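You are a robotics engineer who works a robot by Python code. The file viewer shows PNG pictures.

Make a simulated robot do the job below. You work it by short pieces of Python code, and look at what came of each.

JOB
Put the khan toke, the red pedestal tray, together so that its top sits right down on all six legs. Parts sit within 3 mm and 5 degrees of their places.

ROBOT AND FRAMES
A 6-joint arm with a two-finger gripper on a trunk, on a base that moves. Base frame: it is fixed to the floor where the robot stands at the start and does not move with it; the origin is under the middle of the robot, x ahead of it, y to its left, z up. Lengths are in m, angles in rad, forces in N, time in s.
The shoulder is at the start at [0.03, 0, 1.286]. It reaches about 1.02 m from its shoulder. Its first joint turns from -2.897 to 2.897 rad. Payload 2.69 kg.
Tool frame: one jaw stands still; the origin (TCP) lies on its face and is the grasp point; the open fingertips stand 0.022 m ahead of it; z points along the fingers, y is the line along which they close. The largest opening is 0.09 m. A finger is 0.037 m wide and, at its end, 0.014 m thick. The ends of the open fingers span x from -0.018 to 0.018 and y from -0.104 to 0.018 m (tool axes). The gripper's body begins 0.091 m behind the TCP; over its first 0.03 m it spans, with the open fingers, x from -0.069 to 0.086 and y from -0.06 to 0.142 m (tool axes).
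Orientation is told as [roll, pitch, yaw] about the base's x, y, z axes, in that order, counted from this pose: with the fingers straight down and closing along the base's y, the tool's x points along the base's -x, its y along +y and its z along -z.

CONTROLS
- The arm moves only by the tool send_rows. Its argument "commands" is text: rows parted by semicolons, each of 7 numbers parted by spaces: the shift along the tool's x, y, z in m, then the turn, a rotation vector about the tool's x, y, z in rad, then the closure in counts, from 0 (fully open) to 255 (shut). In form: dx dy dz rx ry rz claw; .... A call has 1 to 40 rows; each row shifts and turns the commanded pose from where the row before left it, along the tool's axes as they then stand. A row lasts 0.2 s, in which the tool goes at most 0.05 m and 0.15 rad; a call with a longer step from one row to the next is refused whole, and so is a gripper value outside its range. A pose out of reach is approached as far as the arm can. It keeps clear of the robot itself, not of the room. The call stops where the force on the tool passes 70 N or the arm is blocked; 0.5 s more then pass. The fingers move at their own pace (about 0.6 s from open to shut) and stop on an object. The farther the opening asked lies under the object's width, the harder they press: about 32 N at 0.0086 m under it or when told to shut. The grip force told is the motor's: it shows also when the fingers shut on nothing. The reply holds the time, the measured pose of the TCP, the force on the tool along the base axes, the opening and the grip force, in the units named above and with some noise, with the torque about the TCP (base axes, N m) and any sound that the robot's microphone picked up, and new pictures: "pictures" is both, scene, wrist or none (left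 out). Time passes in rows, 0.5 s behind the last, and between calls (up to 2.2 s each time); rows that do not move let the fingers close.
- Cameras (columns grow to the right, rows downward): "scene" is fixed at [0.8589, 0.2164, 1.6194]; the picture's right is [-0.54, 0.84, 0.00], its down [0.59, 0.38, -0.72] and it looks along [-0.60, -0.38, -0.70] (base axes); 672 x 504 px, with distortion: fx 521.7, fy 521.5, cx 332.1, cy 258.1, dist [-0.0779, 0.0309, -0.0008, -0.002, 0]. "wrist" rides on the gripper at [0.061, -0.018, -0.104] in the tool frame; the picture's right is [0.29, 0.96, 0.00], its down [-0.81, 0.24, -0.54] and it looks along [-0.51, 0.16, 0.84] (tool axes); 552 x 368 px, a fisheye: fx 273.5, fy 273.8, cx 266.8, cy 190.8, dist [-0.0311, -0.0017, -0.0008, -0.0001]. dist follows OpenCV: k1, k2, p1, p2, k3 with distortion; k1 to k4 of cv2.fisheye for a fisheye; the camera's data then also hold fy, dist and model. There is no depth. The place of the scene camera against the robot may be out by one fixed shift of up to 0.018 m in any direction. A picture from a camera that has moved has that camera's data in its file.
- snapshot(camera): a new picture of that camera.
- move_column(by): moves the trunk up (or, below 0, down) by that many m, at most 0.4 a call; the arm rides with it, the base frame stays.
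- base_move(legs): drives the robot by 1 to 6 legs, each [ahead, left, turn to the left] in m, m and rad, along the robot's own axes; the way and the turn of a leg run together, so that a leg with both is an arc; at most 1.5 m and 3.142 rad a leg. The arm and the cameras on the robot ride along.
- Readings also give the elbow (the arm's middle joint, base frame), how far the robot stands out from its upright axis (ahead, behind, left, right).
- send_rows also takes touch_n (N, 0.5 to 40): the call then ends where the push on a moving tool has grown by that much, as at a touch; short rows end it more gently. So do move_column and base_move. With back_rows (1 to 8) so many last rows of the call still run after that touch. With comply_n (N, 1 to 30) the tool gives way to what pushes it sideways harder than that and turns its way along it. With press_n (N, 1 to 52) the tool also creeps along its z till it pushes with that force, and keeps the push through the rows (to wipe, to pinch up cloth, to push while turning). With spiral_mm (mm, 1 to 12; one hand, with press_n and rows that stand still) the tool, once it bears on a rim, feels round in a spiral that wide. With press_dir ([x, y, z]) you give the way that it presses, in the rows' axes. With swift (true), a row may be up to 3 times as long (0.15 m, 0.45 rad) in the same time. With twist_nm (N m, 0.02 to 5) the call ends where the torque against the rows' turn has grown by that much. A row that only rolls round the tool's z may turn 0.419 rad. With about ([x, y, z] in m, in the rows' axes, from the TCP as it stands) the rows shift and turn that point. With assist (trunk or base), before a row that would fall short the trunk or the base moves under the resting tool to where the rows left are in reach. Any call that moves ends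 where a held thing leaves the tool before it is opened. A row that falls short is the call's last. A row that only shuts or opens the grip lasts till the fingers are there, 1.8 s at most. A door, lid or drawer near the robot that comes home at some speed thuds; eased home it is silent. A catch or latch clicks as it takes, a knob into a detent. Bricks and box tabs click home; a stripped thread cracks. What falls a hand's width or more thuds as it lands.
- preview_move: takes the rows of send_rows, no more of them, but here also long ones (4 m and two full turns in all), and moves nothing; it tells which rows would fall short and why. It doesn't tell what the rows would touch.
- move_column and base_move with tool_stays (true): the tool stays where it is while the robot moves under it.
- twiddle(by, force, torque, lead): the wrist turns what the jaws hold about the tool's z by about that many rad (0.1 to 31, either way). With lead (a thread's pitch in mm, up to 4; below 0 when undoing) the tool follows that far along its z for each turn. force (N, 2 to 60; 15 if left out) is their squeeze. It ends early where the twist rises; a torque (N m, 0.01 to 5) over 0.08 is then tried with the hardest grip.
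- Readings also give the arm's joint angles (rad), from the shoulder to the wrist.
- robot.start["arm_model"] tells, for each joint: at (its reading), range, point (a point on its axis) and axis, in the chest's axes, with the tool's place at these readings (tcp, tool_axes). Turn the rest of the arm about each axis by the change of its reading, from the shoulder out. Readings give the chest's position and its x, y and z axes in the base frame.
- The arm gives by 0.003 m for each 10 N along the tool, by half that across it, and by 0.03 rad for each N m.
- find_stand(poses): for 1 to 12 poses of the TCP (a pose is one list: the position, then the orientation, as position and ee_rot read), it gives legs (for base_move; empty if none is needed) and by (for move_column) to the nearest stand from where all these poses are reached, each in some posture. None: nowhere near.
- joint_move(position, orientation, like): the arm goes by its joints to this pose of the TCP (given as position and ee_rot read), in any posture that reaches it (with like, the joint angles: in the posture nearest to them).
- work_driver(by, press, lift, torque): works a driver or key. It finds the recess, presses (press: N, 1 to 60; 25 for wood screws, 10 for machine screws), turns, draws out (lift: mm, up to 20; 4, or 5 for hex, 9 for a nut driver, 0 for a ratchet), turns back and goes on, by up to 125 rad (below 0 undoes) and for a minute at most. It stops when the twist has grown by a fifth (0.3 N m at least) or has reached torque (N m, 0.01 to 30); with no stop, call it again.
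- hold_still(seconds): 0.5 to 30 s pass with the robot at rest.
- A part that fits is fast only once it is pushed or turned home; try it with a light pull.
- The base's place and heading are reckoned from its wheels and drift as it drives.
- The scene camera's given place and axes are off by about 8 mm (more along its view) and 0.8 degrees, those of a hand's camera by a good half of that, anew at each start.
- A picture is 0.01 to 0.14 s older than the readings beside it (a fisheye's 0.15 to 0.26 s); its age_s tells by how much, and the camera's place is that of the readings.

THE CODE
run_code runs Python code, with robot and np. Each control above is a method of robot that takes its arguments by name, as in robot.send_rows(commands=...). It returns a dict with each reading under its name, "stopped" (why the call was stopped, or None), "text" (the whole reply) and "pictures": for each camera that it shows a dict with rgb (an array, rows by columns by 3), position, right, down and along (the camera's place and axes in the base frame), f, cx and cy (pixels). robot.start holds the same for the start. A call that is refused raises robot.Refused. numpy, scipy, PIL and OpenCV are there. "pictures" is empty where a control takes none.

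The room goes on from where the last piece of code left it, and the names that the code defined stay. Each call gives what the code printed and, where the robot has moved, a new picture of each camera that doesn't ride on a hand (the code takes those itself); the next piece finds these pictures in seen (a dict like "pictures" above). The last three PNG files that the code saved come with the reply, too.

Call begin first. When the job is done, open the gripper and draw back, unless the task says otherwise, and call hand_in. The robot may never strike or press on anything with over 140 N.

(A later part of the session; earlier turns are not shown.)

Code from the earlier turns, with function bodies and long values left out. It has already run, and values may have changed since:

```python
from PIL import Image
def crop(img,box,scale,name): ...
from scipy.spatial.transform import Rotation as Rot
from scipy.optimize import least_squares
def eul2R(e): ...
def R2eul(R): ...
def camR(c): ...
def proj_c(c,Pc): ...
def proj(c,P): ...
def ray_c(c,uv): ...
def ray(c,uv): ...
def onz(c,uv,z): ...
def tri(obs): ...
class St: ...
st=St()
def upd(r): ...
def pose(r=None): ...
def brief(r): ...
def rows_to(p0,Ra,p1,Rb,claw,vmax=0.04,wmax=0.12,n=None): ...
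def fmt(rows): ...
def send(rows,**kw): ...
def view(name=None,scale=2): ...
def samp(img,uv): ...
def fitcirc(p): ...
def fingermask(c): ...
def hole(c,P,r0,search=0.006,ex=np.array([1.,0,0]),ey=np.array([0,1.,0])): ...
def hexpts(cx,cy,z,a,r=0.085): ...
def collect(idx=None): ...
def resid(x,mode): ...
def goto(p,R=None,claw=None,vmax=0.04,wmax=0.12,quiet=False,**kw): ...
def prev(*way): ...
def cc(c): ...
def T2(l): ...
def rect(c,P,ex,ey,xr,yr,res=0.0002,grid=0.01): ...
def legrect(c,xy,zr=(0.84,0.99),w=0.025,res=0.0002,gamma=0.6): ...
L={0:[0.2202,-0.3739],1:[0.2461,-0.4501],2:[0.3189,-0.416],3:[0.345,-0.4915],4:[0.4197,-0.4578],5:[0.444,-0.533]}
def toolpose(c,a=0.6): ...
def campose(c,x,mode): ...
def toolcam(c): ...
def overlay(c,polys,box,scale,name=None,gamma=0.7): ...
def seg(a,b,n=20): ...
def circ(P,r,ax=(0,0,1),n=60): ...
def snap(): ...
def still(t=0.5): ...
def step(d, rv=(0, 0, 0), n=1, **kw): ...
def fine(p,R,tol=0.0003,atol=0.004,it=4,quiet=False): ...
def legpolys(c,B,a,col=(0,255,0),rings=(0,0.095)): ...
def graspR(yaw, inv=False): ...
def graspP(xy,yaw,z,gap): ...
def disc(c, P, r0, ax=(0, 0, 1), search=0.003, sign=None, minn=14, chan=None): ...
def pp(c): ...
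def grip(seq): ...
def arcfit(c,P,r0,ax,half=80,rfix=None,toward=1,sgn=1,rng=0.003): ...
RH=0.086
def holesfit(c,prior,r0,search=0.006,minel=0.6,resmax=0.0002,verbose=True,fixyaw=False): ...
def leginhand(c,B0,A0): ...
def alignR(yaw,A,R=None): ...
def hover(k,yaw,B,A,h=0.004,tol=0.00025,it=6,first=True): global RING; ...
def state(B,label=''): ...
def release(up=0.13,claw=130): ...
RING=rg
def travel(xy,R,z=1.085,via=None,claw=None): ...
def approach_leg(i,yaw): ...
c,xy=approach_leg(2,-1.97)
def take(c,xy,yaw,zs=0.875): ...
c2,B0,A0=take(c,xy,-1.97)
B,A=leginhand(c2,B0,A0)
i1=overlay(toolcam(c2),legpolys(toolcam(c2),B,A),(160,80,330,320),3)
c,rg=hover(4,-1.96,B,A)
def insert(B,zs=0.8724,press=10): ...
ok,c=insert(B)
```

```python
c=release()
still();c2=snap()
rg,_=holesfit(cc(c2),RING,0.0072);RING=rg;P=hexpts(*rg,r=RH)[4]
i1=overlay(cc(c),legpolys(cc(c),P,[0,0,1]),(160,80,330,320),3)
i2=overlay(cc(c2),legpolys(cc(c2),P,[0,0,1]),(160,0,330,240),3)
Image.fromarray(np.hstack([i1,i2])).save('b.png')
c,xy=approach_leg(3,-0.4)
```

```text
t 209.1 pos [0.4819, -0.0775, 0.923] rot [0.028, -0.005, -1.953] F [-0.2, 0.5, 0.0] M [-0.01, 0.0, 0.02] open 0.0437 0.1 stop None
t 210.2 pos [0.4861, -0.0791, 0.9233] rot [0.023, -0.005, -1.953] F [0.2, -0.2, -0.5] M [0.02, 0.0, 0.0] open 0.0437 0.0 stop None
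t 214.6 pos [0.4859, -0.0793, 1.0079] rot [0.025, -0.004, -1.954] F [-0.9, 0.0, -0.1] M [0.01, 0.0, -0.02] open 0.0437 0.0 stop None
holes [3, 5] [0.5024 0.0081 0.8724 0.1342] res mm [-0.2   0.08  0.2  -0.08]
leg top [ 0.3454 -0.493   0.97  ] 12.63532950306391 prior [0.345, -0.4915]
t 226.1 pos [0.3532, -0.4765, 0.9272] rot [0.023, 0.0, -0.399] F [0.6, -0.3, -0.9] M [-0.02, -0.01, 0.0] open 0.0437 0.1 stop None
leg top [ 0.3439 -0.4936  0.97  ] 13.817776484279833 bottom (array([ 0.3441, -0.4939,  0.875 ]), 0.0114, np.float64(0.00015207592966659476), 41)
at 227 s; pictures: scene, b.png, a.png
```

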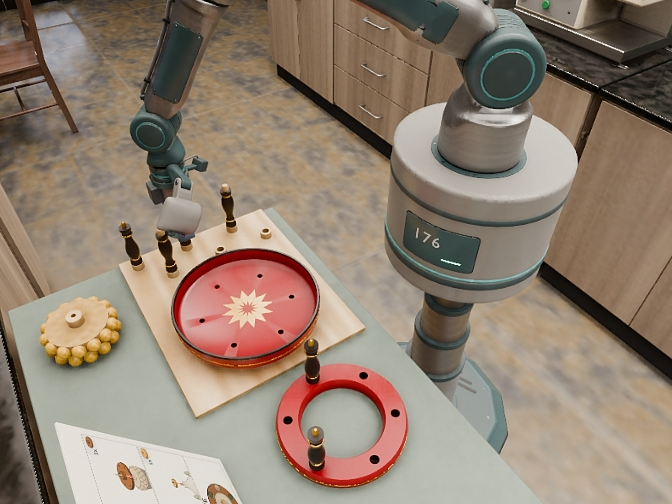

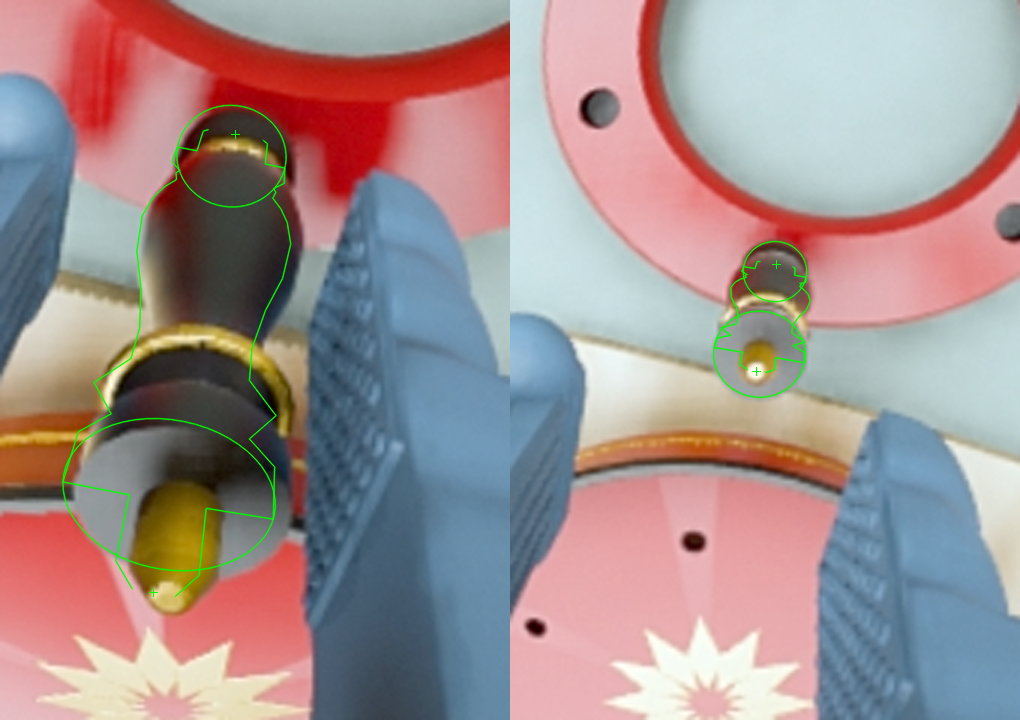

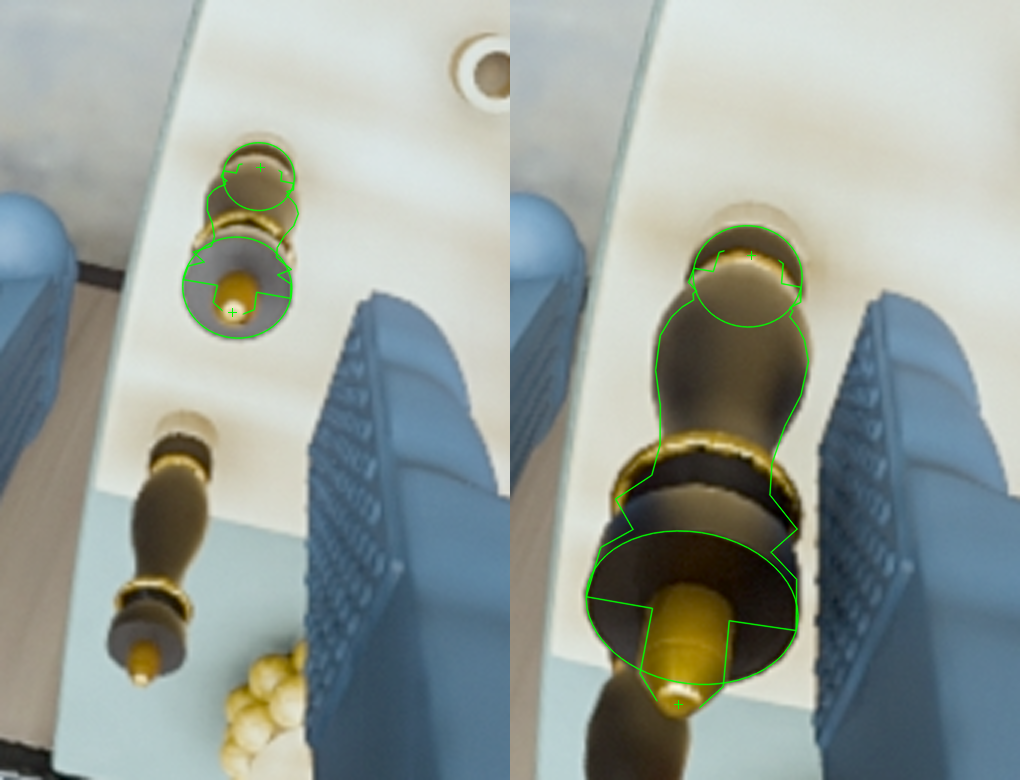

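```python
SOCK={3:xy.copy()}
c2,B0,A0=take(c,xy,-0.4);print(B0,A0)
B,A=leginhand(c2,B0,A0)
i1=overlay(toolcam(c2),legpolys(toolcam(c2),B,A),(160,80,330,320),3)
Image.fromarray(i1).save('b.png')
goto([0.45,-0.15,1.085],graspR(0.9),quiet=True)
c,rg=hover(2,2.23,B,A)
overlay(cc(c),[(circ(P,0.0072),(0,255,0)) for P in hexpts(*rg,r=RH)],(0,0,552,368),2,'a.png')
def ringedges(c,cen,r0,z,sgn,rng=0.004,n=180):
    im=c['rgb'].astype(float);red=im[...,0]-im[...,1]
    pts=[]
    for t in np.linspace(0,2*np.pi,n,endpoint=False):
        e=np.array([np.cos(t),np.sin(t),0]);rs=np.linspace(r0-rng,r0+rng,41)
        Q=np.array([cen[0],cen[1],z])+rs[:,None]*e
        v=Q[20]-c['position']
        if v@e<0.01: continue   # only where the camera is inside of this edge
        uv=proj(c,Q)
        if uv.min()<1 or uv[:,0].max()>550 or uv[:,1].max()>366: continue
        val=samp(red,uv)[::sgn];g=samp(im[...,1],uv)[::sgn];b=samp(im[...,2],uv)[::sgn];rr=rs[::sgn]
        if not(val[:6].min()>35 and val[-6:].max()<8 and g[-6:].min()>90 and (b-g)[-6:].max()<12): continue
        val2=-g if abs(g[:6].mean()-g[-6:].mean())>45 else val
        th=(val2[:8].mean()+val2[-8:].mean())/2;k=np.where((val2[:-1]>=th)&(val2[1:]<th))[0]
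        if len(k)!=1: continue
        k=k[0];pts.append(np.array(cen[:2])+e[:2]*(rr[k]+(th-val2[k])/(val2[k+1]-val2[k])*(rr[1]-rr[0])))
    return np.array(pts).reshape(-1,2)
for r0,z,sg in((0.106,0.8724,1),(0.066,0.850,-1)):
    pts=ringedges(cc(c),rg,r0,z,sg);
    if len(pts)>5:
        cen,rr=fitcirc(pts);print(len(pts),cen,rr,np.std(np.linalg.norm(pts-cen,axis=1)),'about holes centre',np.mean(np.linalg.norm(pts-rg[:2],axis=1)),np.std(np.linalg.norm(pts-rg[:2],axis=1)))
```

```text
pre [0.29, -0.26, 0.22]
t 231.6 pos [0.3497, -0.4823, 0.9273] rot [0.026, -0.002, -0.409] F [0.6, -0.3, 0.4] M [0.0, -0.03, 0.02] open 0.0241 31.1 stop None
gripped [0.06, 0.21, 0.2] [-0.02, -0.03, 0.03] 0.0241 30.8
t 234.8 pos [0.3498, -0.4818, 0.9472] rot [0.026, -0.002, -0.409] F [-0.4, -0.3, 0.0] M [-0.01, 0.01, 0.0] open 0.0241 31.0 stop None
t 237.0 pos [0.3484, -0.4815, 1.0869] rot [0.026, -0.002, -0.409] F [-0.5, -0.3, 0.2] M [0.0, 0.0, 0.0] open 0.0241 31.1 stop None
[ 0.0001 -0.015   0.051 ] [-0.0019  0.0261 -0.9997]
leg in hand B [ -0.4981 -13.5407  51.0384] axis [-0.0024  0.0269 -0.9996] sd 0.13 41 10.0
holes [1, 3] [0.5036 0.0055 0.8724 0.1344] res mm [ 0.14  0.11 -0.14 -0.11]
  err mm [ 1.0506 -2.1792  0.1311] lean [-6.6236  0.1433]
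holes [1, 3] [0.5034 0.0074 0.8724 0.1345] res mm [ 0.06  0.05 -0.06 -0.05]
  err mm [-0.5615 -0.1233 -0.951 ] lean [-5.9295 -0.117 ]
holes [1, 3] [0.503  0.0062 0.8724 0.1346] res mm [ 0.07  0.05 -0.07 -0.05]
  err mm [ 0.1534  0.5726 -0.6346] lean [-5.7333  0.4673]
holes [1, 3] [0.503  0.0062 0.8724 0.1347] res mm [ 0.06  0.04 -0.06 -0.04]
  err mm [ 0.1223  0.5392 -0.6353] lean [-5.7333  0.4509]
holes [1, 3] [0.5042 0.0061 0.8724 0.1351] res mm [ 0.22  0.17 -0.22 -0.17]
  err mm [ 0.6123 -0.1848 -0.875 ] lean [-6.1774  0.4592]
holes [1, 3] [0.5042 0.0061 0.8724 0.1352] res mm [ 0.23  0.18 -0.23 -0.18]
  err mm [ 0.4428 -0.0682 -0.6135] lean [-6.1936  0.4755]
99 [0.5041 0.0061] 0.06595152260011705 7.415503232352822e-05 about holes centre 0.06601889778386384 8.559468998812234e-05
at 252 s; pictures: scene, b.png, a.png
```

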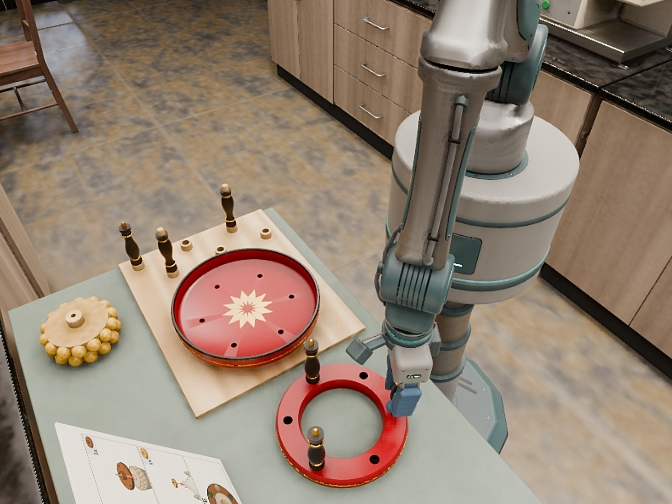

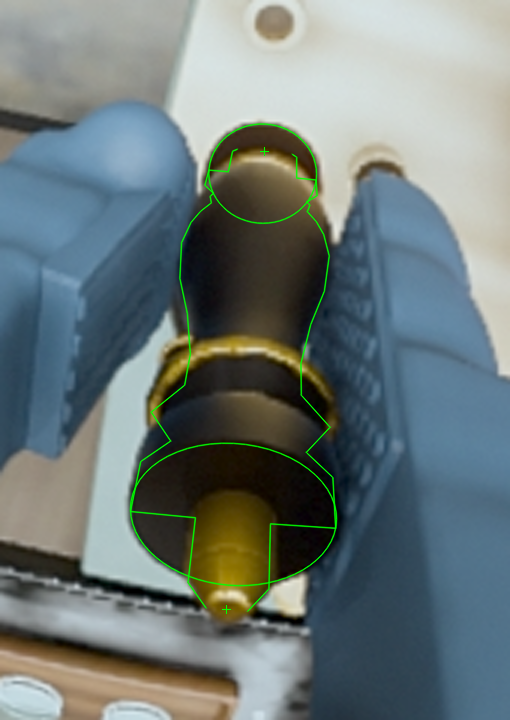

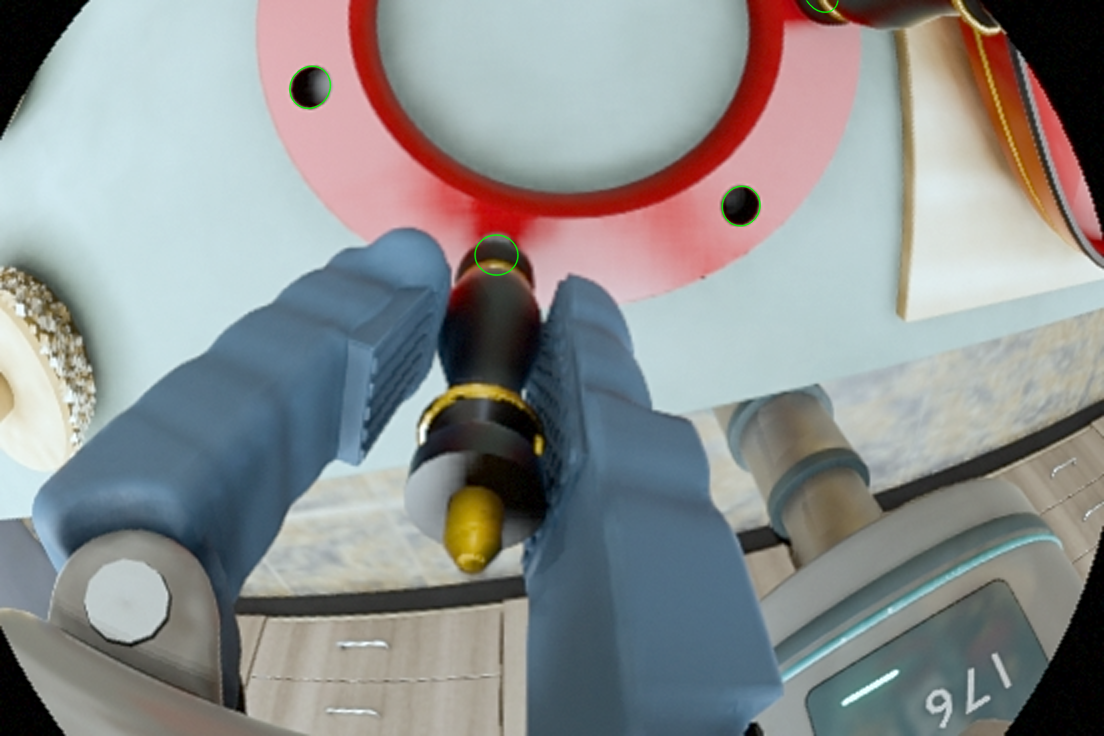

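```python
step([0.0002,0,0])
ok,c=insert(B)
if ok:
    c=release()
    still();c2=snap()
    rg,_=holesfit(cc(c2),RING,0.0072);RING=rg;P=hexpts(*rg,r=RH)[2]
    i1=overlay(cc(c),legpolys(cc(c),P,[0,0,1]),(160,80,330,320),3)
    i2=overlay(cc(c2),legpolys(cc(c2),P,[0,0,1]),(160,0,330,240),3)
    Image.fromarray(np.hstack([i1,i2])).save('b.png')
```

```text
start shoulder [451.0074  74.1527 890.514 ] F [0.06, -0.11, -0.28] M [0.03, -0.01, -0.03] open 0.0241
0 shoulder [449.9687  74.3696 888.028 ] F [-0.07, -0.17, -0.26] M [0.0, -0.01, 0.0] open 0.0241
1 shoulder [449.889   74.8791 884.7326] F [0.18, 0.04, -0.26] M [-0.02, -0.02, -0.02] open 0.0241
2 shoulder [450.5522  74.5872 882.7014] F [0.11, -0.02, -0.56] M [0.0, 0.04, 0.04] open 0.0241
3 shoulder [452.0988  74.2236 878.4763] F [0.17, 0.17, -0.31] M [0.02, -0.01, -0.03] open 0.0241
4 shoulder [450.5824  74.7315 875.7907] F [0.1, -0.01, -0.34] M [-0.01, 0.01, 0.01] open 0.0241
5 shoulder [451.1136  74.822  871.9579] F [0.08, 0.22, -0.37] M [0.02, -0.02, 0.01] open 0.0241
stopped in row 3: the force on the tool 
6 shoulder [451.2264  74.727  871.5556] F [-0.34, 0.12, 0.61] M [-0.02, 0.01, 0.03] open 0.0241
press shoulder [451.2999  74.6732 871.504 ] F [-0.66, 0.25, 6.2] M [-0.02, -0.04, 0.01] open 0.0241
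press shoulder [451.3575  74.6627 871.4845] F [-1.6, 0.41, 9.13] M [0.02, -0.06, 0.0] open 0.0241
press shoulder [451.4207  74.46   871.7201] F [-2.02, 0.63, 12.09] M [0.01, -0.06, 0.03] open 0.0241
unload shoulder [451.4266  74.2876 871.7979] F [0.28, 1.28, 2.94] M [0.05, -0.06, 0.03] open 0.0241
unload shoulder [450.1602  73.7605 871.9509] F [0.98, 1.01, 0.81] M [0.1, -0.08, 0.05] open 0.0241
t 274.7 pos [0.4405, 0.0667, 0.924] rot [0.024, 0.001, 2.23] F [0.4, 0.1, 0.2] M [0.02, -0.01, 0.03] open 0.0437 0.2 stop None
t 275.7 pos [0.4369, 0.063, 0.9223] rot [0.024, 0.001, 2.23] F [0.4, -0.4, 0.3] M [-0.01, 0.02, -0.01] open 0.0437 0.0 stop None
t 280.0 pos [0.4353, 0.0639, 1.0096] rot [0.024, 0.001, 2.23] F [-0.4, -0.3, 0.8] M [-0.01, 0.02, -0.01] open 0.0437 0.0 stop None
holes [1, 3] [0.5032 0.0069 0.8724 0.1371] res mm [ 0.08  0.06 -0.08 -0.06]
at 282 s; pictures: scene, b.png
```

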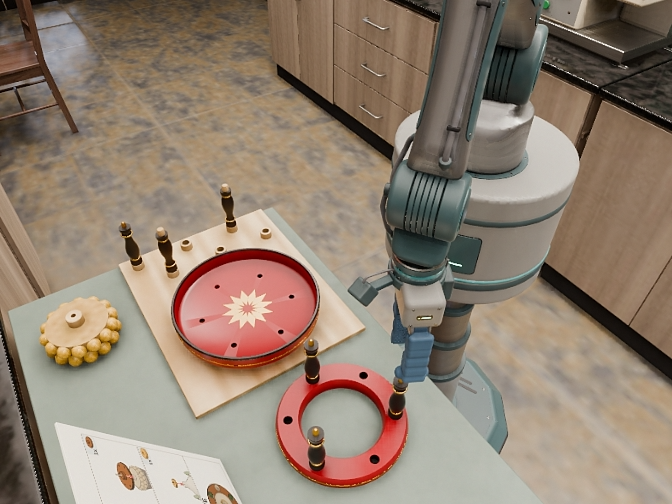

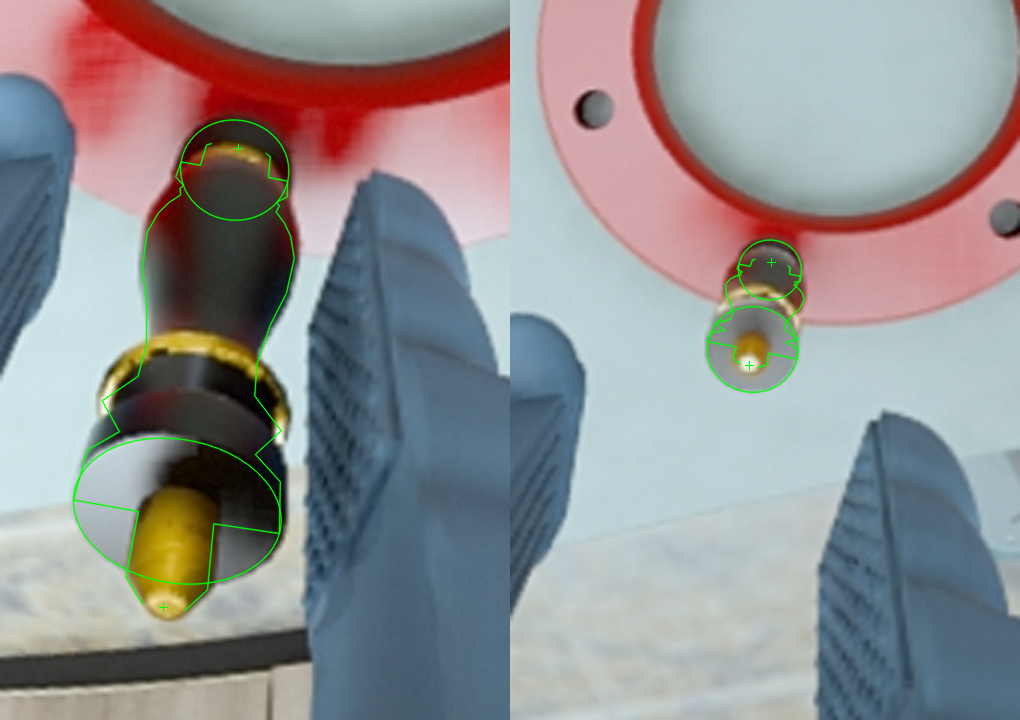

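```python
travel([0.46,-0.1],graspR(0.9))
c,xy=approach_leg(5,-0.4)
```

```text
leg top [ 0.4448 -0.5361  0.97  ] 10.99281406280477 prior [0.444, -0.533]
t 294.9 pos [0.4517, -0.5193, 0.926] rot [0.022, 0.003, -0.4] F [0.0, -0.5, -0.4] M [0.03, 0.02, 0.02] open 0.0437 0.1 stop None
leg top [ 0.4444 -0.535   0.97  ] 12.196941298265742 bottom (array([ 0.4439, -0.535 ,  0.875 ]), 0.0114, np.float64(0.00017927027404656017), 41)
at 295 s; pictures: scene, a.png
```

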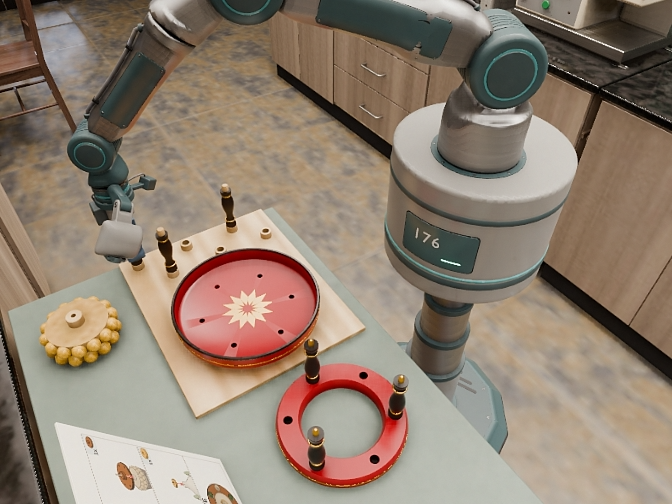

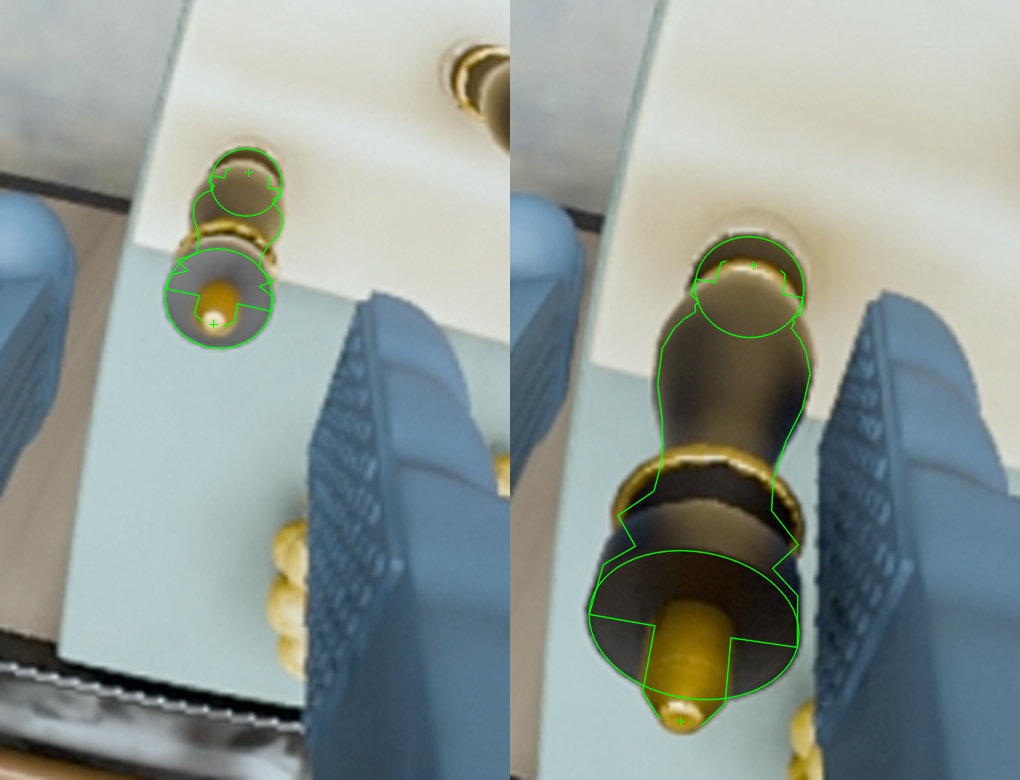

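```python
SOCK[5]=xy.copy()
def ringcentre(c,prior):
    cen=np.array(prior[:2])
    for rng in (0.006,0.004):
        pts=ringedges(c,cen,0.066,0.850,-1,rng=rng)
        if len(pts)<25: return None,len(pts),0
        f=least_squares(lambda x:np.linalg.norm(pts-x,axis=1)-0.066,cen,loss='soft_l1',f_scale=0.0002,x_scale=0.001);cen=f.x
    return cen,len(pts),np.std(f.fun)
def hover2(k,yaw,B,A,h=0.004,tol=0.0003,it=6):
    global RING
    Rd=alignR(yaw,A);E=B-0.0135*A
    tgt=hexpts(*RING,r=RH)[k]
    p,_=pose();pd=tgt+[0,0,h]-Rd@E
    goto([pd[0],pd[1],max(p[2],1.08)],Rd,quiet=True)
    goto([pd[0],pd[1],1.06],Rd,quiet=True)
    still();c=snap()
    cen,n,sd=ringcentre(cc(c),RING);hh=hole(cc(c),tgt,0.0072)
    v=hh['P'][:2]-cen;ang=(np.arctan2(v[1],v[0])-k*np.pi/3+np.pi)%(2*np.pi)-np.pi
    print('centre',cen,n,sd,'hole',hh,'rad',np.linalg.norm(v),'ang',ang,'prior',RING)
    assert abs(ang-RING[3])<0.03 and np.linalg.norm(cen-RING[:2])<0.004
    RING=np.array([cen[0],cen[1],RING[2],ang])
    tgt=hexpts(*RING,r=RH)[k];pd=tgt+[0,0,h]-Rd@E
    goto(pd+[0,0,0.02],Rd,vmax=0.01,touch_n=4,quiet=True)
    goto(pd,Rd,vmax=0.005,touch_n=3,quiet=True)
    for i in range(it):
        still();c=snap();p,R=toolpose(c)
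        cen,n,sd=ringcentre(cc(c),RING);rg=np.array([cen[0],cen[1],RING[2],ang])
        tgt=hexpts(*rg,r=RH)[k];e=tgt+[0,0,h]-(p+R@E);a=R@A
        print('  centre',cen,n,round(sd*1000,2),'err mm',e*1000,'lean',a[:2]*1000)
        if np.linalg.norm(e[:2])<tol and np.abs(a[:2]).max()<0.008 or i==it-1: break
        rv=np.cross(a,[0,0,1.]) if np.abs(a[:2]).max()>=0.008 else np.zeros(3)
        d=e-np.cross(rv*0.7,R@E)
        if abs(e[2])<0.0015: d[2]=0
        step(d*0.8,rv*0.7)
    overlay(cc(c),[(circ(P,0.0072),(0,255,0)) for P in hexpts(*rg,r=RH)],(0,0,552,368),2,'a.png')
    return c,rg
c2,B0,A0=take(c,xy,-0.4);print(B0,A0)
B,A=leginhand(c2,B0,A0)
i1=overlay(toolcam(c2),legpolys(toolcam(c2),B,A),(160,80,330,320),3)
Image.fromarray(i1).save('b.png')
c,rg=hover2(1,1.18,B,A)
```

```text
pre [-0.12, 0.08, -0.29]
t 300.5 pos [0.4503, -0.5238, 0.9252] rot [0.02, 0.003, -0.4] F [-0.2, -0.9, 2.4] M [-0.04, -0.01, 0.02] open 0.024 30.1 stop None
gripped [-0.4, -0.76, 2.21] [-0.03, -0.01, -0.01] 0.024 30.4
t 303.4 pos [0.4501, -0.5235, 0.9449] rot [0.02, 0.003, -0.4] F [0.1, 0.4, -0.1] M [-0.05, 0.03, 0.0] open 0.024 29.8 stop None
t 305.5 pos [0.4494, -0.5257, 1.0857] rot [0.022, 0.005, -0.4] F [-0.4, -0.6, -0.7] M [-0.02, 0.0, -0.02] open 0.024 30.2 stop None
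[ 0.0007 -0.0147  0.0494] [ 0.0033  0.0207 -0.9998]
leg in hand B [  0.7553 -13.4474  49.4115] axis [-0.0023  0.0264 -0.9996] sd 0.11 41 6.8
centre [0.5032 0.0057] 112 0.00013001017298229522 hole {'P': array([0.5356, 0.0849, 0.8724]), 'uv': array([253.4777,  92.7497]), 'r': np.float64(0.0071410989474681415), 'res': np.float64(0.00012317128431711604)} rad 0.08553796623988102 ang 0.13581431594602478 prior [0.5032 0.0069 0.8724 0.1371]
  centre [0.503 0.006] 94 0.08 err mm [0.8717 1.1324 1.114 ] lean [ 1.4827 -1.1127]
  centre [0.5022 0.0072] 93 0.13 err mm [-0.1392  0.9194  0.5783] lean [ 2.4634 -2.6013]
  centre [0.5019 0.0074] 97 0.1 err mm [0.2636 0.0716 1.1545] lean [ 2.5769 -2.6904]
at 320 s; pictures: scene, b.png, a.png
```

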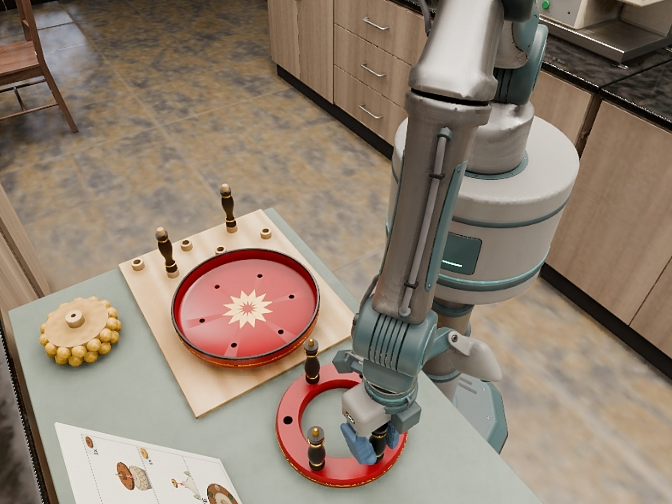

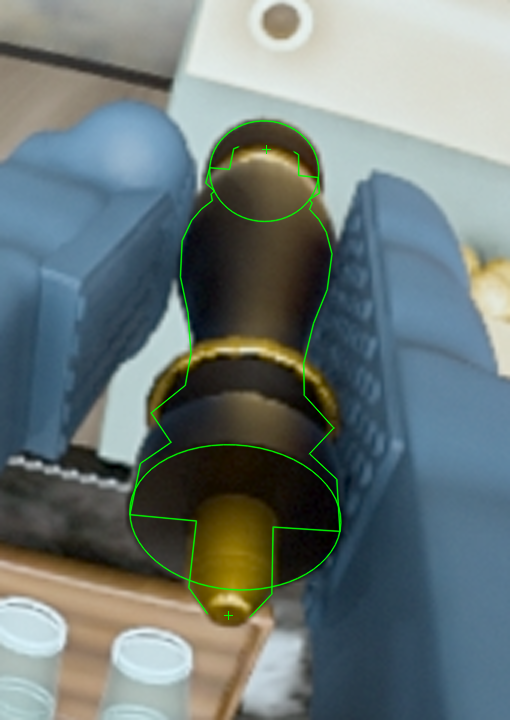

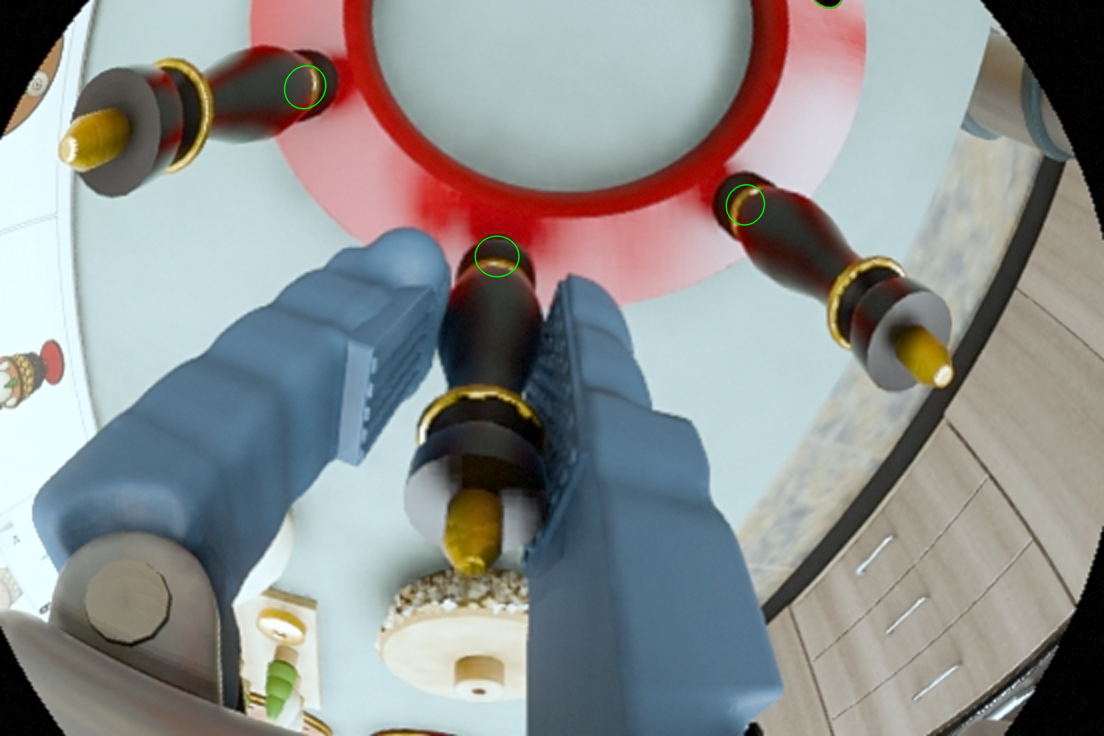

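```python
ok,c=insert(B)
if ok:
    c=release()
    still();c2=snap()
    cen,n,sd=ringcentre(cc(c2),RING);RING[:2]=cen;print(RING)
    HP=hexpts(*RING,r=RH)
    overlay(cc(c2),sum([legpolys(cc(c2),HP[k],[0,0,1]) for k in (0,1,2)],[]),(0,0,552,368),2,'b.png')
    travel([0.40,-0.3],[0,0,-0.3],z=1.12)
    goto([0.26,-0.52,1.14],[0,0,-1.2],claw=0)
    still();c=view('a.png')
```

```text
start shoulder [534.2512  86.8989 888.8062] F [0.22, 0.04, -0.28] M [0.02, 0.03, -0.01] open 0.024
0 shoulder [535.0707  85.753  885.6288] F [-0.16, -0.24, 0.02] M [0.02, 0.01, 0.0] open 0.024
1 shoulder [535.8274  86.4591 882.7624] F [-0.06, 0.02, -0.4] M [0.0, 0.04, -0.01] open 0.024
2 shoulder [534.7211  87.146  880.2311] F [-0.1, -1.39, 0.32] M [-0.1, 0.01, -0.02] open 0.024
3 shoulder [535.2665  86.4856 876.8347] F [-0.12, -0.05, 0.03] M [-0.04, 0.01, 0.0] open 0.024
4 shoulder [533.9652  86.5747 874.8744] F [-0.25, -1.3, -0.22] M [-0.04, 0.04, -0.06] open 0.024
5 shoulder [534.3001  86.9425 872.0261] F [0.39, -2.49, 2.97] M [-0.14, -0.13, -0.01] open 0.024
press shoulder [534.242   86.981  871.9517] F [-0.42, -2.29, 6.12] M [-0.15, -0.15, -0.02] open 0.024
press shoulder [534.3654  86.9346 871.9387] F [-2.62, -0.63, 11.82] M [-0.13, -0.11, 0.01] open 0.024
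unload shoulder [534.2211  86.9519 872.0197] F [1.39, -1.38, 3.12] M [-0.11, -0.12, -0.04] open 0.024
unload shoulder [534.1006  87.1427 871.984 ] F [1.05, -1.92, 1.18] M [-0.14, -0.07, 0.02] open 0.024
t 340.4 pos [0.5239, 0.0926, 0.9229] rot [0.031, 0.002, 1.175] F [-0.1, -0.4, 0.1] M [-0.01, -0.01, 0.02] open 0.0439 0.0 stop None
t 341.3 pos [0.5189, 0.096, 0.9212] rot [0.031, 0.002, 1.175] F [-1.0, -0.5, -0.4] M [0.0, 0.01, -0.01] open 0.0439 0.0 stop None
t 345.7 pos [0.5187, 0.0945, 1.0075] rot [0.031, 0.002, 1.175] F [-1.1, 0.0, -0.4] M [-0.01, -0.04, 0.03] open 0.0439 0.0 stop None
[0.503  0.0072 0.8724 0.1358]
t 354.5 pos [0.2601, -0.521, 1.1386] rot [0.003, -0.002, -1.201] F [-0.1, 0.3, 0.3] M [-0.01, 0.01, 0.0] open 0.0901 0.0 stop None
at 355 s; pictures: scene, b.png, a.png
```

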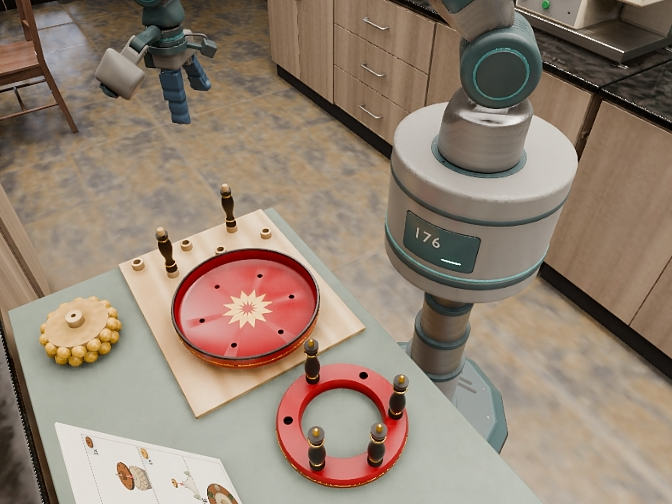

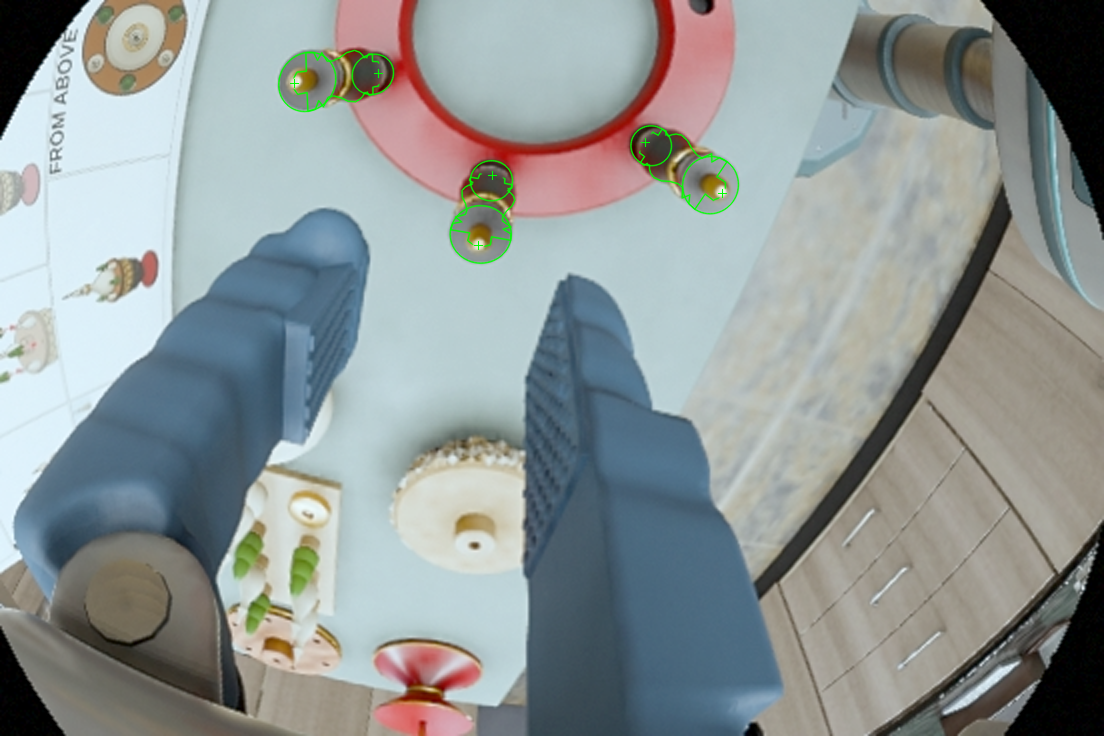

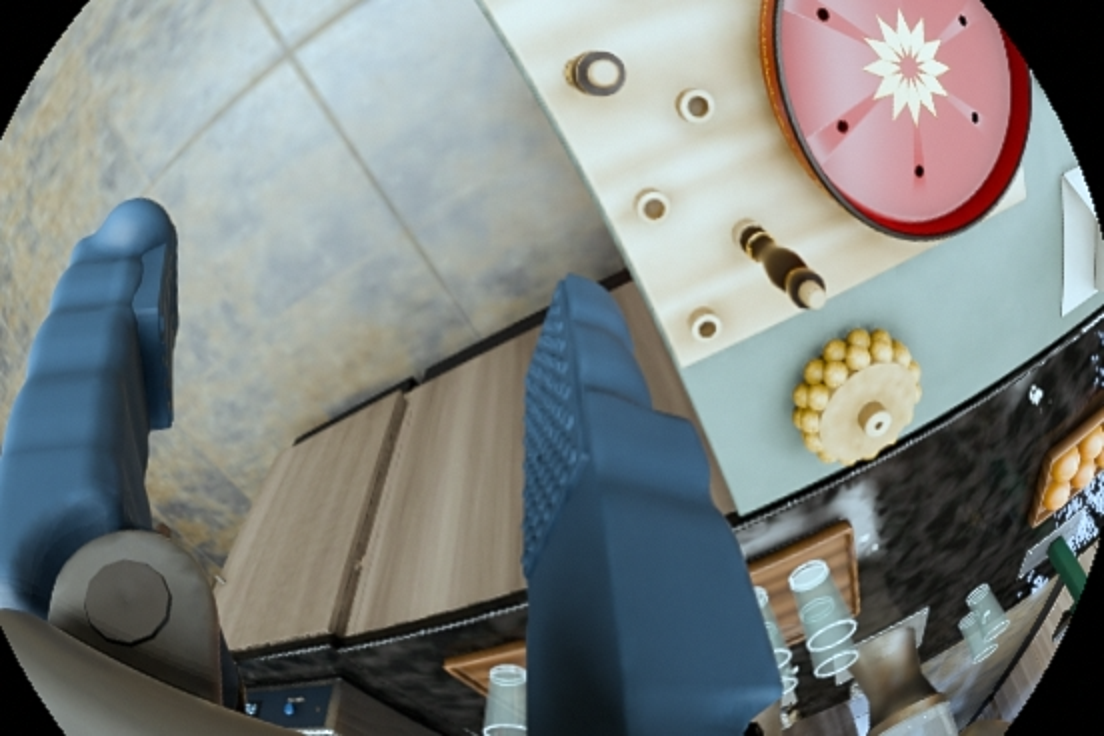

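```python
AM=robot.start['arm_model']
def fk(q,r=None):
    r=r or st.r
    P=np.array(AM['tcp']);R=np.array(AM['tool_axes']).T;pts=np.array(AM['point']).copy()
    for j in range(6,-1,-1):
        ax=np.array(AM['axis'][j])
        if np.linalg.norm(ax)<0.5: continue
        Q=Rot.from_rotvec(ax/np.linalg.norm(ax)*(q[j]-AM['at'][j])).as_matrix();o=np.array(AM['point'][j])
        P=o+Q@(P-o);R=Q@R;pts[j+1:]=o+(pts[j+1:]-o)@Q.T
    C=np.array(r['chest axes']).T;c0=np.array(r['chest position'])
    return c0+C@P,C@R,c0+pts@C.T
def ik(p,R,q0):
    idx=[0,1,3,4,5,6]
    def f(x):
        q=np.zeros(7);q[idx]=x;P,Rr,_=fk(q);return np.r_[P-p,0.3*Rot.from_matrix(Rr@R.T).as_rotvec()]
    s_=least_squares(f,np.array(q0)[idx]);q=np.zeros(7);q[idx]=s_.x;return q,np.linalg.norm(s_.fun)
def ikpath(way,verbose=True):
    p0,Ra=pose();q=np.array(st.r['joint angles']);rg_=np.array(AM['range'])
    for p,R in way:
        R=np.array(R,float)
        if R.shape==(3,): R=eul2R(R)
        rv=Rot.from_matrix(Ra.T@R).as_rotvec();n=12;mx=0
        for t in np.arange(1,n+1)/n:
            q1,e=ik(p0+t*(np.array(p)-p0),Ra@Rot.from_rotvec(rv*t).as_matrix(),q);mx=max(mx,np.abs(q1-q).max());q=q1
        print(np.round(q,2),'err %.4f'%e,'maxstep %.2f'%mx,'LIMIT' if ((q<rg_[:,0]-1e-6)|(q>rg_[:,1]+1e-6)).any() else '','wrist',fk(q)[2][5],'elbow',fk(q)[2][3])
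        p0,Ra=np.array(p,float),R
print(fk(st.r['joint angles'])[0],st.r['position'])
def sideR(psi,roll): # roll 0: camera down; +-pi: camera up
    return eul2R([0,-np.pi/2,psi])@Rot.from_rotvec([0,0,roll]).as_matrix()
psi=np.radians(42);d=np.array([np.cos(psi),np.sin(psi),0])
P1=np.r_[L[1],0.937];P3=np.r_[SOCK[3],0.908]
for sg in (1,-1):
    way=[([0.18,-0.54,1.12],[0,0,psi]),([0.18,-0.53,1.10],sideR(psi,0)),(P1-0.08*d,sideR(psi,0)),(P1,sideR(psi,0)),(P1+[0,0,0.05],sideR(psi,0)),([0.2,-0.54,1.12],sideR(psi,0)),([0.2,-0.54,1.12],sideR(psi,sg*np.pi/2)),([0.2,-0.54,1.12],sideR(psi,sg*np.pi)),(P3+[0,0,0.05],sideR(psi,np.pi)),(P3,sideR(psi,np.pi)),(P3-0.08*d,sideR(psi,np.pi))]
    ikpath(way);prev(*way)
```

```text
[ 0.258  -0.5189  1.141 ] [0.2602, -0.5211, 1.1387]
[ 1.3   0.61  0.    1.74  0.    0.79 -2.03] err 0.0000 maxstep 0.17  wrist [ 0.18  -0.54   1.358] elbow [ 0.1014 -0.2576  1.5942]
[ 1.61  1.33  0.    1.06  0.96  2.07 -2.55] err 0.0000 maxstep 0.15 LIMIT wrist [ 0.0031 -0.6893  1.1   ] elbow [ 0.0143 -0.404   1.3454]
[ 1.6   1.67  0.    0.81  0.93  2.01 -2.63] err 0.0000 maxstep 0.04 LIMIT wrist [ 0.0098 -0.6629  0.937 ] elbow [ 0.0178 -0.4009  1.2072]
[ 1.51  1.55  0.    1.13  0.96  1.85 -2.77] err 0.0000 maxstep 0.03  wrist [ 0.0692 -0.6094  0.9371] elbow [ 0.0562 -0.4066  1.2539]
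[ 1.51  1.43  0.    1.25  0.96  1.85 -2.77] err 0.0000 maxstep 0.01  wrist [ 0.0692 -0.6094  0.9871] elbow [ 0.0563 -0.4074  1.3044]
[ 1.58  1.31  0.    1.03  1.    2.08 -2.49] err 0.0000 maxstep 0.03 LIMIT wrist [ 0.0231 -0.6993  1.12  ] elbow [ 0.026  -0.4032  1.3525]
[ 1.58  1.31  0.    1.03  1.    2.08 -0.92] err 0.0000 maxstep 0.13 LIMIT wrist [ 0.0231 -0.6992  1.1199] elbow [ 0.026  -0.4032  1.3524]
[1.58 1.31 0.   1.03 1.   2.08 0.65] err 0.0000 maxstep 0.13 LIMIT wrist [ 0.0231 -0.6992  1.12  ] elbow [ 0.026  -0.4032  1.3525]
[1.36 1.62 0.   0.86 1.14 1.89 0.6 ] err 0.0000 maxstep 0.04  wrist [ 0.167  -0.6529  0.958 ] elbow [ 0.113  -0.3959  1.2276]
[1.36 1.78 0.   0.64 1.16 1.91 0.65] err 0.0000 maxstep 0.02  wrist [ 0.167  -0.6529  0.908 ] elbow [ 0.1098 -0.3812  1.1621]
[1.47 1.96 0.   0.2  1.19 2.05 0.88] err 0.0164 maxstep 0.18 LIMIT wrist [ 0.1023 -0.6899  0.9183] elbow [ 0.0674 -0.3593  1.0947]
27 would fall short: row 9, 10, 15, 16, 17, 18, 19, 20, 21, 22, 23, 24, 25, 26, 27 (row 9: joint 5 at its end (1 is at the shoulder); short by 0.001 m and 0.07 rad; the last pose is in reach with the trunk moved by -0.2 m; with assist the robot looks for a place from which the rows are in reach)
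[ 1.3   0.61  0.    1.74  0.    0.79 -2.03] err 0.0000 maxstep 0.17  wrist [ 0.18  -0.54   1.358] elbow [ 0.1014 -0.2576  1.5942]
[ 1.61  1.33  0.    1.06  0.96  2.07 -2.55] err 0.0000 maxstep 0.15 LIMIT wrist [ 0.0031 -0.6893  1.1   ] elbow [ 0.0143 -0.404   1.3454]
[ 1.6   1.67  0.    0.81  0.93  2.01 -2.63] err 0.0000 maxstep 0.04 LIMIT wrist [ 0.0098 -0.6629  0.937 ] elbow [ 0.0178 -0.4009  1.2072]
[ 1.51  1.55  0.    1.13  0.96  1.85 -2.77] err 0.0000 maxstep 0.03  wrist [ 0.0692 -0.6094  0.9371] elbow [ 0.0562 -0.4066  1.2539]
[ 1.51  1.43  0.    1.25  0.96  1.85 -2.77] err 0.0000 maxstep 0.01  wrist [ 0.0692 -0.6094  0.9871] elbow [ 0.0563 -0.4074  1.3044]
[ 1.58  1.31  0.    1.03  1.    2.08 -2.49] err 0.0000 maxstep 0.03 LIMIT wrist [ 0.0231 -0.6993  1.12  ] elbow [ 0.026  -0.4032  1.3525]
[ 1.58  1.31  0.    1.03  1.    2.08 -4.06] err 0.0000 maxstep 0.13 LIMIT wrist [ 0.0231 -0.6992  1.1201] elbow [ 0.026  -0.4032  1.3526]
[ 1.58  1.31  0.    1.03  1.    2.08 -5.63] err 0.0000 maxstep 0.13 LIMIT wrist [ 0.0231 -0.6992  1.12  ] elbow [ 0.026  -0.4032  1.3525]
[ 1.36  1.62  0.    0.86  1.14  1.89 -5.68] err 0.0000 maxstep 0.04 LIMIT wrist [ 0.167  -0.6529  0.958 ] elbow [ 0.113  -0.3959  1.2276]
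[ 1.36  1.78  0.    0.64  1.16  1.91 -5.63] err 0.0000 maxstep 0.02 LIMIT wrist [ 0.167  -0.6529  0.908 ] elbow [ 0.1098 -0.3812  1.1621]
[ 1.47  1.96  0.    0.2   1.19  2.05 -5.4 ] err 0.0164 maxstep 0.18 LIMIT wrist [ 0.1023 -0.6899  0.9183] elbow [ 0.0674 -0.3593  1.0947]
27 would fall short: row 9, 10, 15, 16, 17, 18, 19, 20, 21, 22, 23, 24, 25, 26, 27 (row 9: joint 5 at its end (1 is at the shoulder); short by 0.001 m and 0.07 rad; the last pose is in reach with the trunk moved by -0.2 m; with assist the robot looks for a place from which the rows are in reach)
at 355 s; pictures: scene
```

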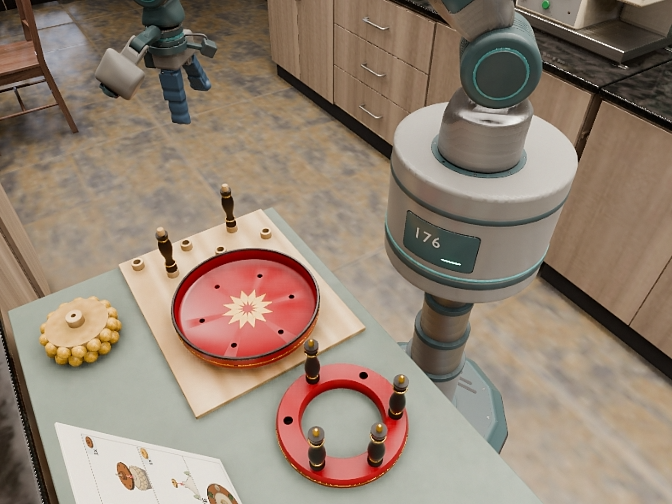

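```python
qs=np.array([1.51,1.55,0,1.13,0.96,1.85,-2.77])
for dz in (0,-0.06,-0.12):
  for ps in (15,22,30):
    psi=np.radians(ps);d=np.array([np.cos(psi),np.sin(psi),0])
    print('dz',dz,'psi',ps)
    for nm,p in (('pre',P1-0.06*d),('L1',P1),('L1low',P1-[0,0,0.03]),('roll',P1+[0,-0.03,0.13]),('S3',P3),('S3back',P3-0.06*d)):
        q,e=ik(np.array(p)-[0,0,dz],sideR(psi,0),qs);print('   ',nm,np.round(q,2),round(e,4))
```

```text
dz 0 psi 15
    pre [ 1.71  1.46  0.    1.46  1.18  1.66 -2.93] 0.0
    L1 [ 1.6   1.44  0.    1.53  1.29  1.62 -2.98] 0.0
    L1low [ 1.6   1.51  0.    1.45  1.29  1.62 -2.98] 0.0
    roll [ 1.6   1.16  0.    1.67  1.3   1.66 -2.84] 0.0
    S3 [ 1.42  1.56  0.    1.27  1.47  1.61 -2.83] 0.0
    S3back [ 1.52  1.57  0.    1.22  1.37  1.64 -2.8 ] 0.0
dz 0 psi 22
    pre [ 1.68  1.49  0.    1.33  1.1   1.72 -2.85] 0.0
    L1 [ 1.58  1.46  0.    1.43  1.19  1.67 -2.91] 0.0
    L1low [ 1.58  1.54  0.    1.35  1.19  1.67 -2.91] 0.0
    roll [ 1.58  1.19  0.    1.57  1.21  1.71 -2.78] 0.0
    S3 [ 1.41  1.6   0.    1.14  1.36  1.66 -2.74] 0.0
    S3back [ 1.51  1.62  0.    1.06  1.28  1.71 -2.7 ] 0.0
dz 0 psi 30
    pre [ 1.64  1.54  0.    1.17  1.02  1.81 -2.78] 0.0
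    L1 [ 1.55  1.49  0.    1.31  1.09  1.73 -2.85] 0.0
    L1low [ 1.55  1.57  0.    1.23  1.09  1.73 -2.84] 0.0
    roll [ 1.55  1.23  0.    1.45  1.11  1.79 -2.73] 0.0
    S3 [ 1.4   1.65  0.    0.97  1.27  1.74 -2.65] 0.0
    S3back [ 1.48  1.71  0.    0.82  1.21  1.82 -2.57] 0.0
dz -0.06 psi 15
    pre [ 1.71  1.31  0.    1.59  1.19  1.66 -2.92] 0.0
    L1 [ 1.6   1.3   0.    1.65  1.29  1.63 -2.96] 0.0
    L1low [ 1.6   1.37  0.    1.59  1.29  1.62 -2.97] 0.0
    roll [ 1.6   1.03  0.    1.74  1.3   1.67 -2.78] 0.0
    S3 [ 1.42  1.41  0.    1.42  1.47  1.61 -2.83] 0.0
    S3back [ 1.52  1.42  0.    1.38  1.37  1.64 -2.81] 0.0
dz -0.06 psi 22
    pre [ 1.68  1.34  0.    1.46  1.1   1.73 -2.85] 0.0
    L1 [ 1.58  1.32  0.    1.56  1.19  1.67 -2.9 ] 0.0
    L1low [ 1.58  1.39  0.    1.5   1.19  1.67 -2.91] 0.0
    roll [ 1.58  1.06  0.    1.64  1.21  1.73 -2.73] 0.0
    S3 [ 1.41  1.44  0.    1.3   1.36  1.66 -2.75] 0.0
    S3back [ 1.51  1.47  0.    1.23  1.28  1.71 -2.71] 0.0
dz -0.06 psi 30
    pre [ 1.64  1.39  0.    1.32  1.02  1.81 -2.77] 0.0
    L1 [ 1.55  1.35  0.    1.45  1.09  1.74 -2.84] 0.0
    L1low [ 1.55  1.42  0.    1.38  1.09  1.73 -2.84] 0.0
    roll [ 1.55  1.1   0.    1.53  1.12  1.81 -2.68] 0.0
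    S3 [ 1.4   1.49  0.    1.15  1.26  1.74 -2.67] 0.0
    S3back [ 1.48  1.54  0.    1.03  1.2   1.8  -2.61] 0.0
dz -0.12 psi 15
    pre [ 1.71  1.17  0.    1.69  1.19  1.68 -2.88] 0.0
    L1 [ 1.6   1.16  0.    1.76  1.29  1.64 -2.92] 0.0
    L1low [ 1.6   1.23  0.    1.71  1.29  1.63 -2.94] 0.0
    roll [ 1.6   0.9   0.    1.79  1.31  1.69 -2.71] 0.0
    S3 [ 1.42  1.27  0.    1.53  1.47  1.61 -2.81] 0.0
    S3back [ 1.52  1.28  0.    1.5   1.37  1.65 -2.78] 0.0
dz -0.12 psi 22
    pre [ 1.68  1.21  0.    1.57  1.11  1.74 -2.82] 0.0
    L1 [ 1.58  1.18  0.    1.66  1.2   1.68 -2.86] 0.0
    L1low [ 1.58  1.25  0.    1.61  1.19  1.68 -2.88] 0.0
    roll [ 1.58  0.94  0.    1.69  1.23  1.76 -2.66] 0.0
    S3 [ 1.41  1.3   0.    1.42  1.37  1.66 -2.73] 0.0
    S3back [ 1.51  1.33  0.    1.35  1.28  1.71 -2.7 ] 0.0
dz -0.12 psi 30
    pre [ 1.64  1.25  0.    1.43  1.03  1.82 -2.75] 0.0
    L1 [ 1.55  1.21  0.    1.55  1.1   1.75 -2.81] 0.0
    L1low [ 1.55  1.28  0.    1.5   1.09  1.74 -2.83] 0.0
    roll [ 1.55  0.98  0.    1.58  1.14  1.84 -2.62] 0.0
    S3 [ 1.4   1.35  0.    1.28  1.26  1.74 -2.66] 0.0
    S3back [ 1.48  1.39  0.    1.17  1.2   1.8  -2.61] 0.0
at 355 s; pictures: none, as the robot has not moved
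```

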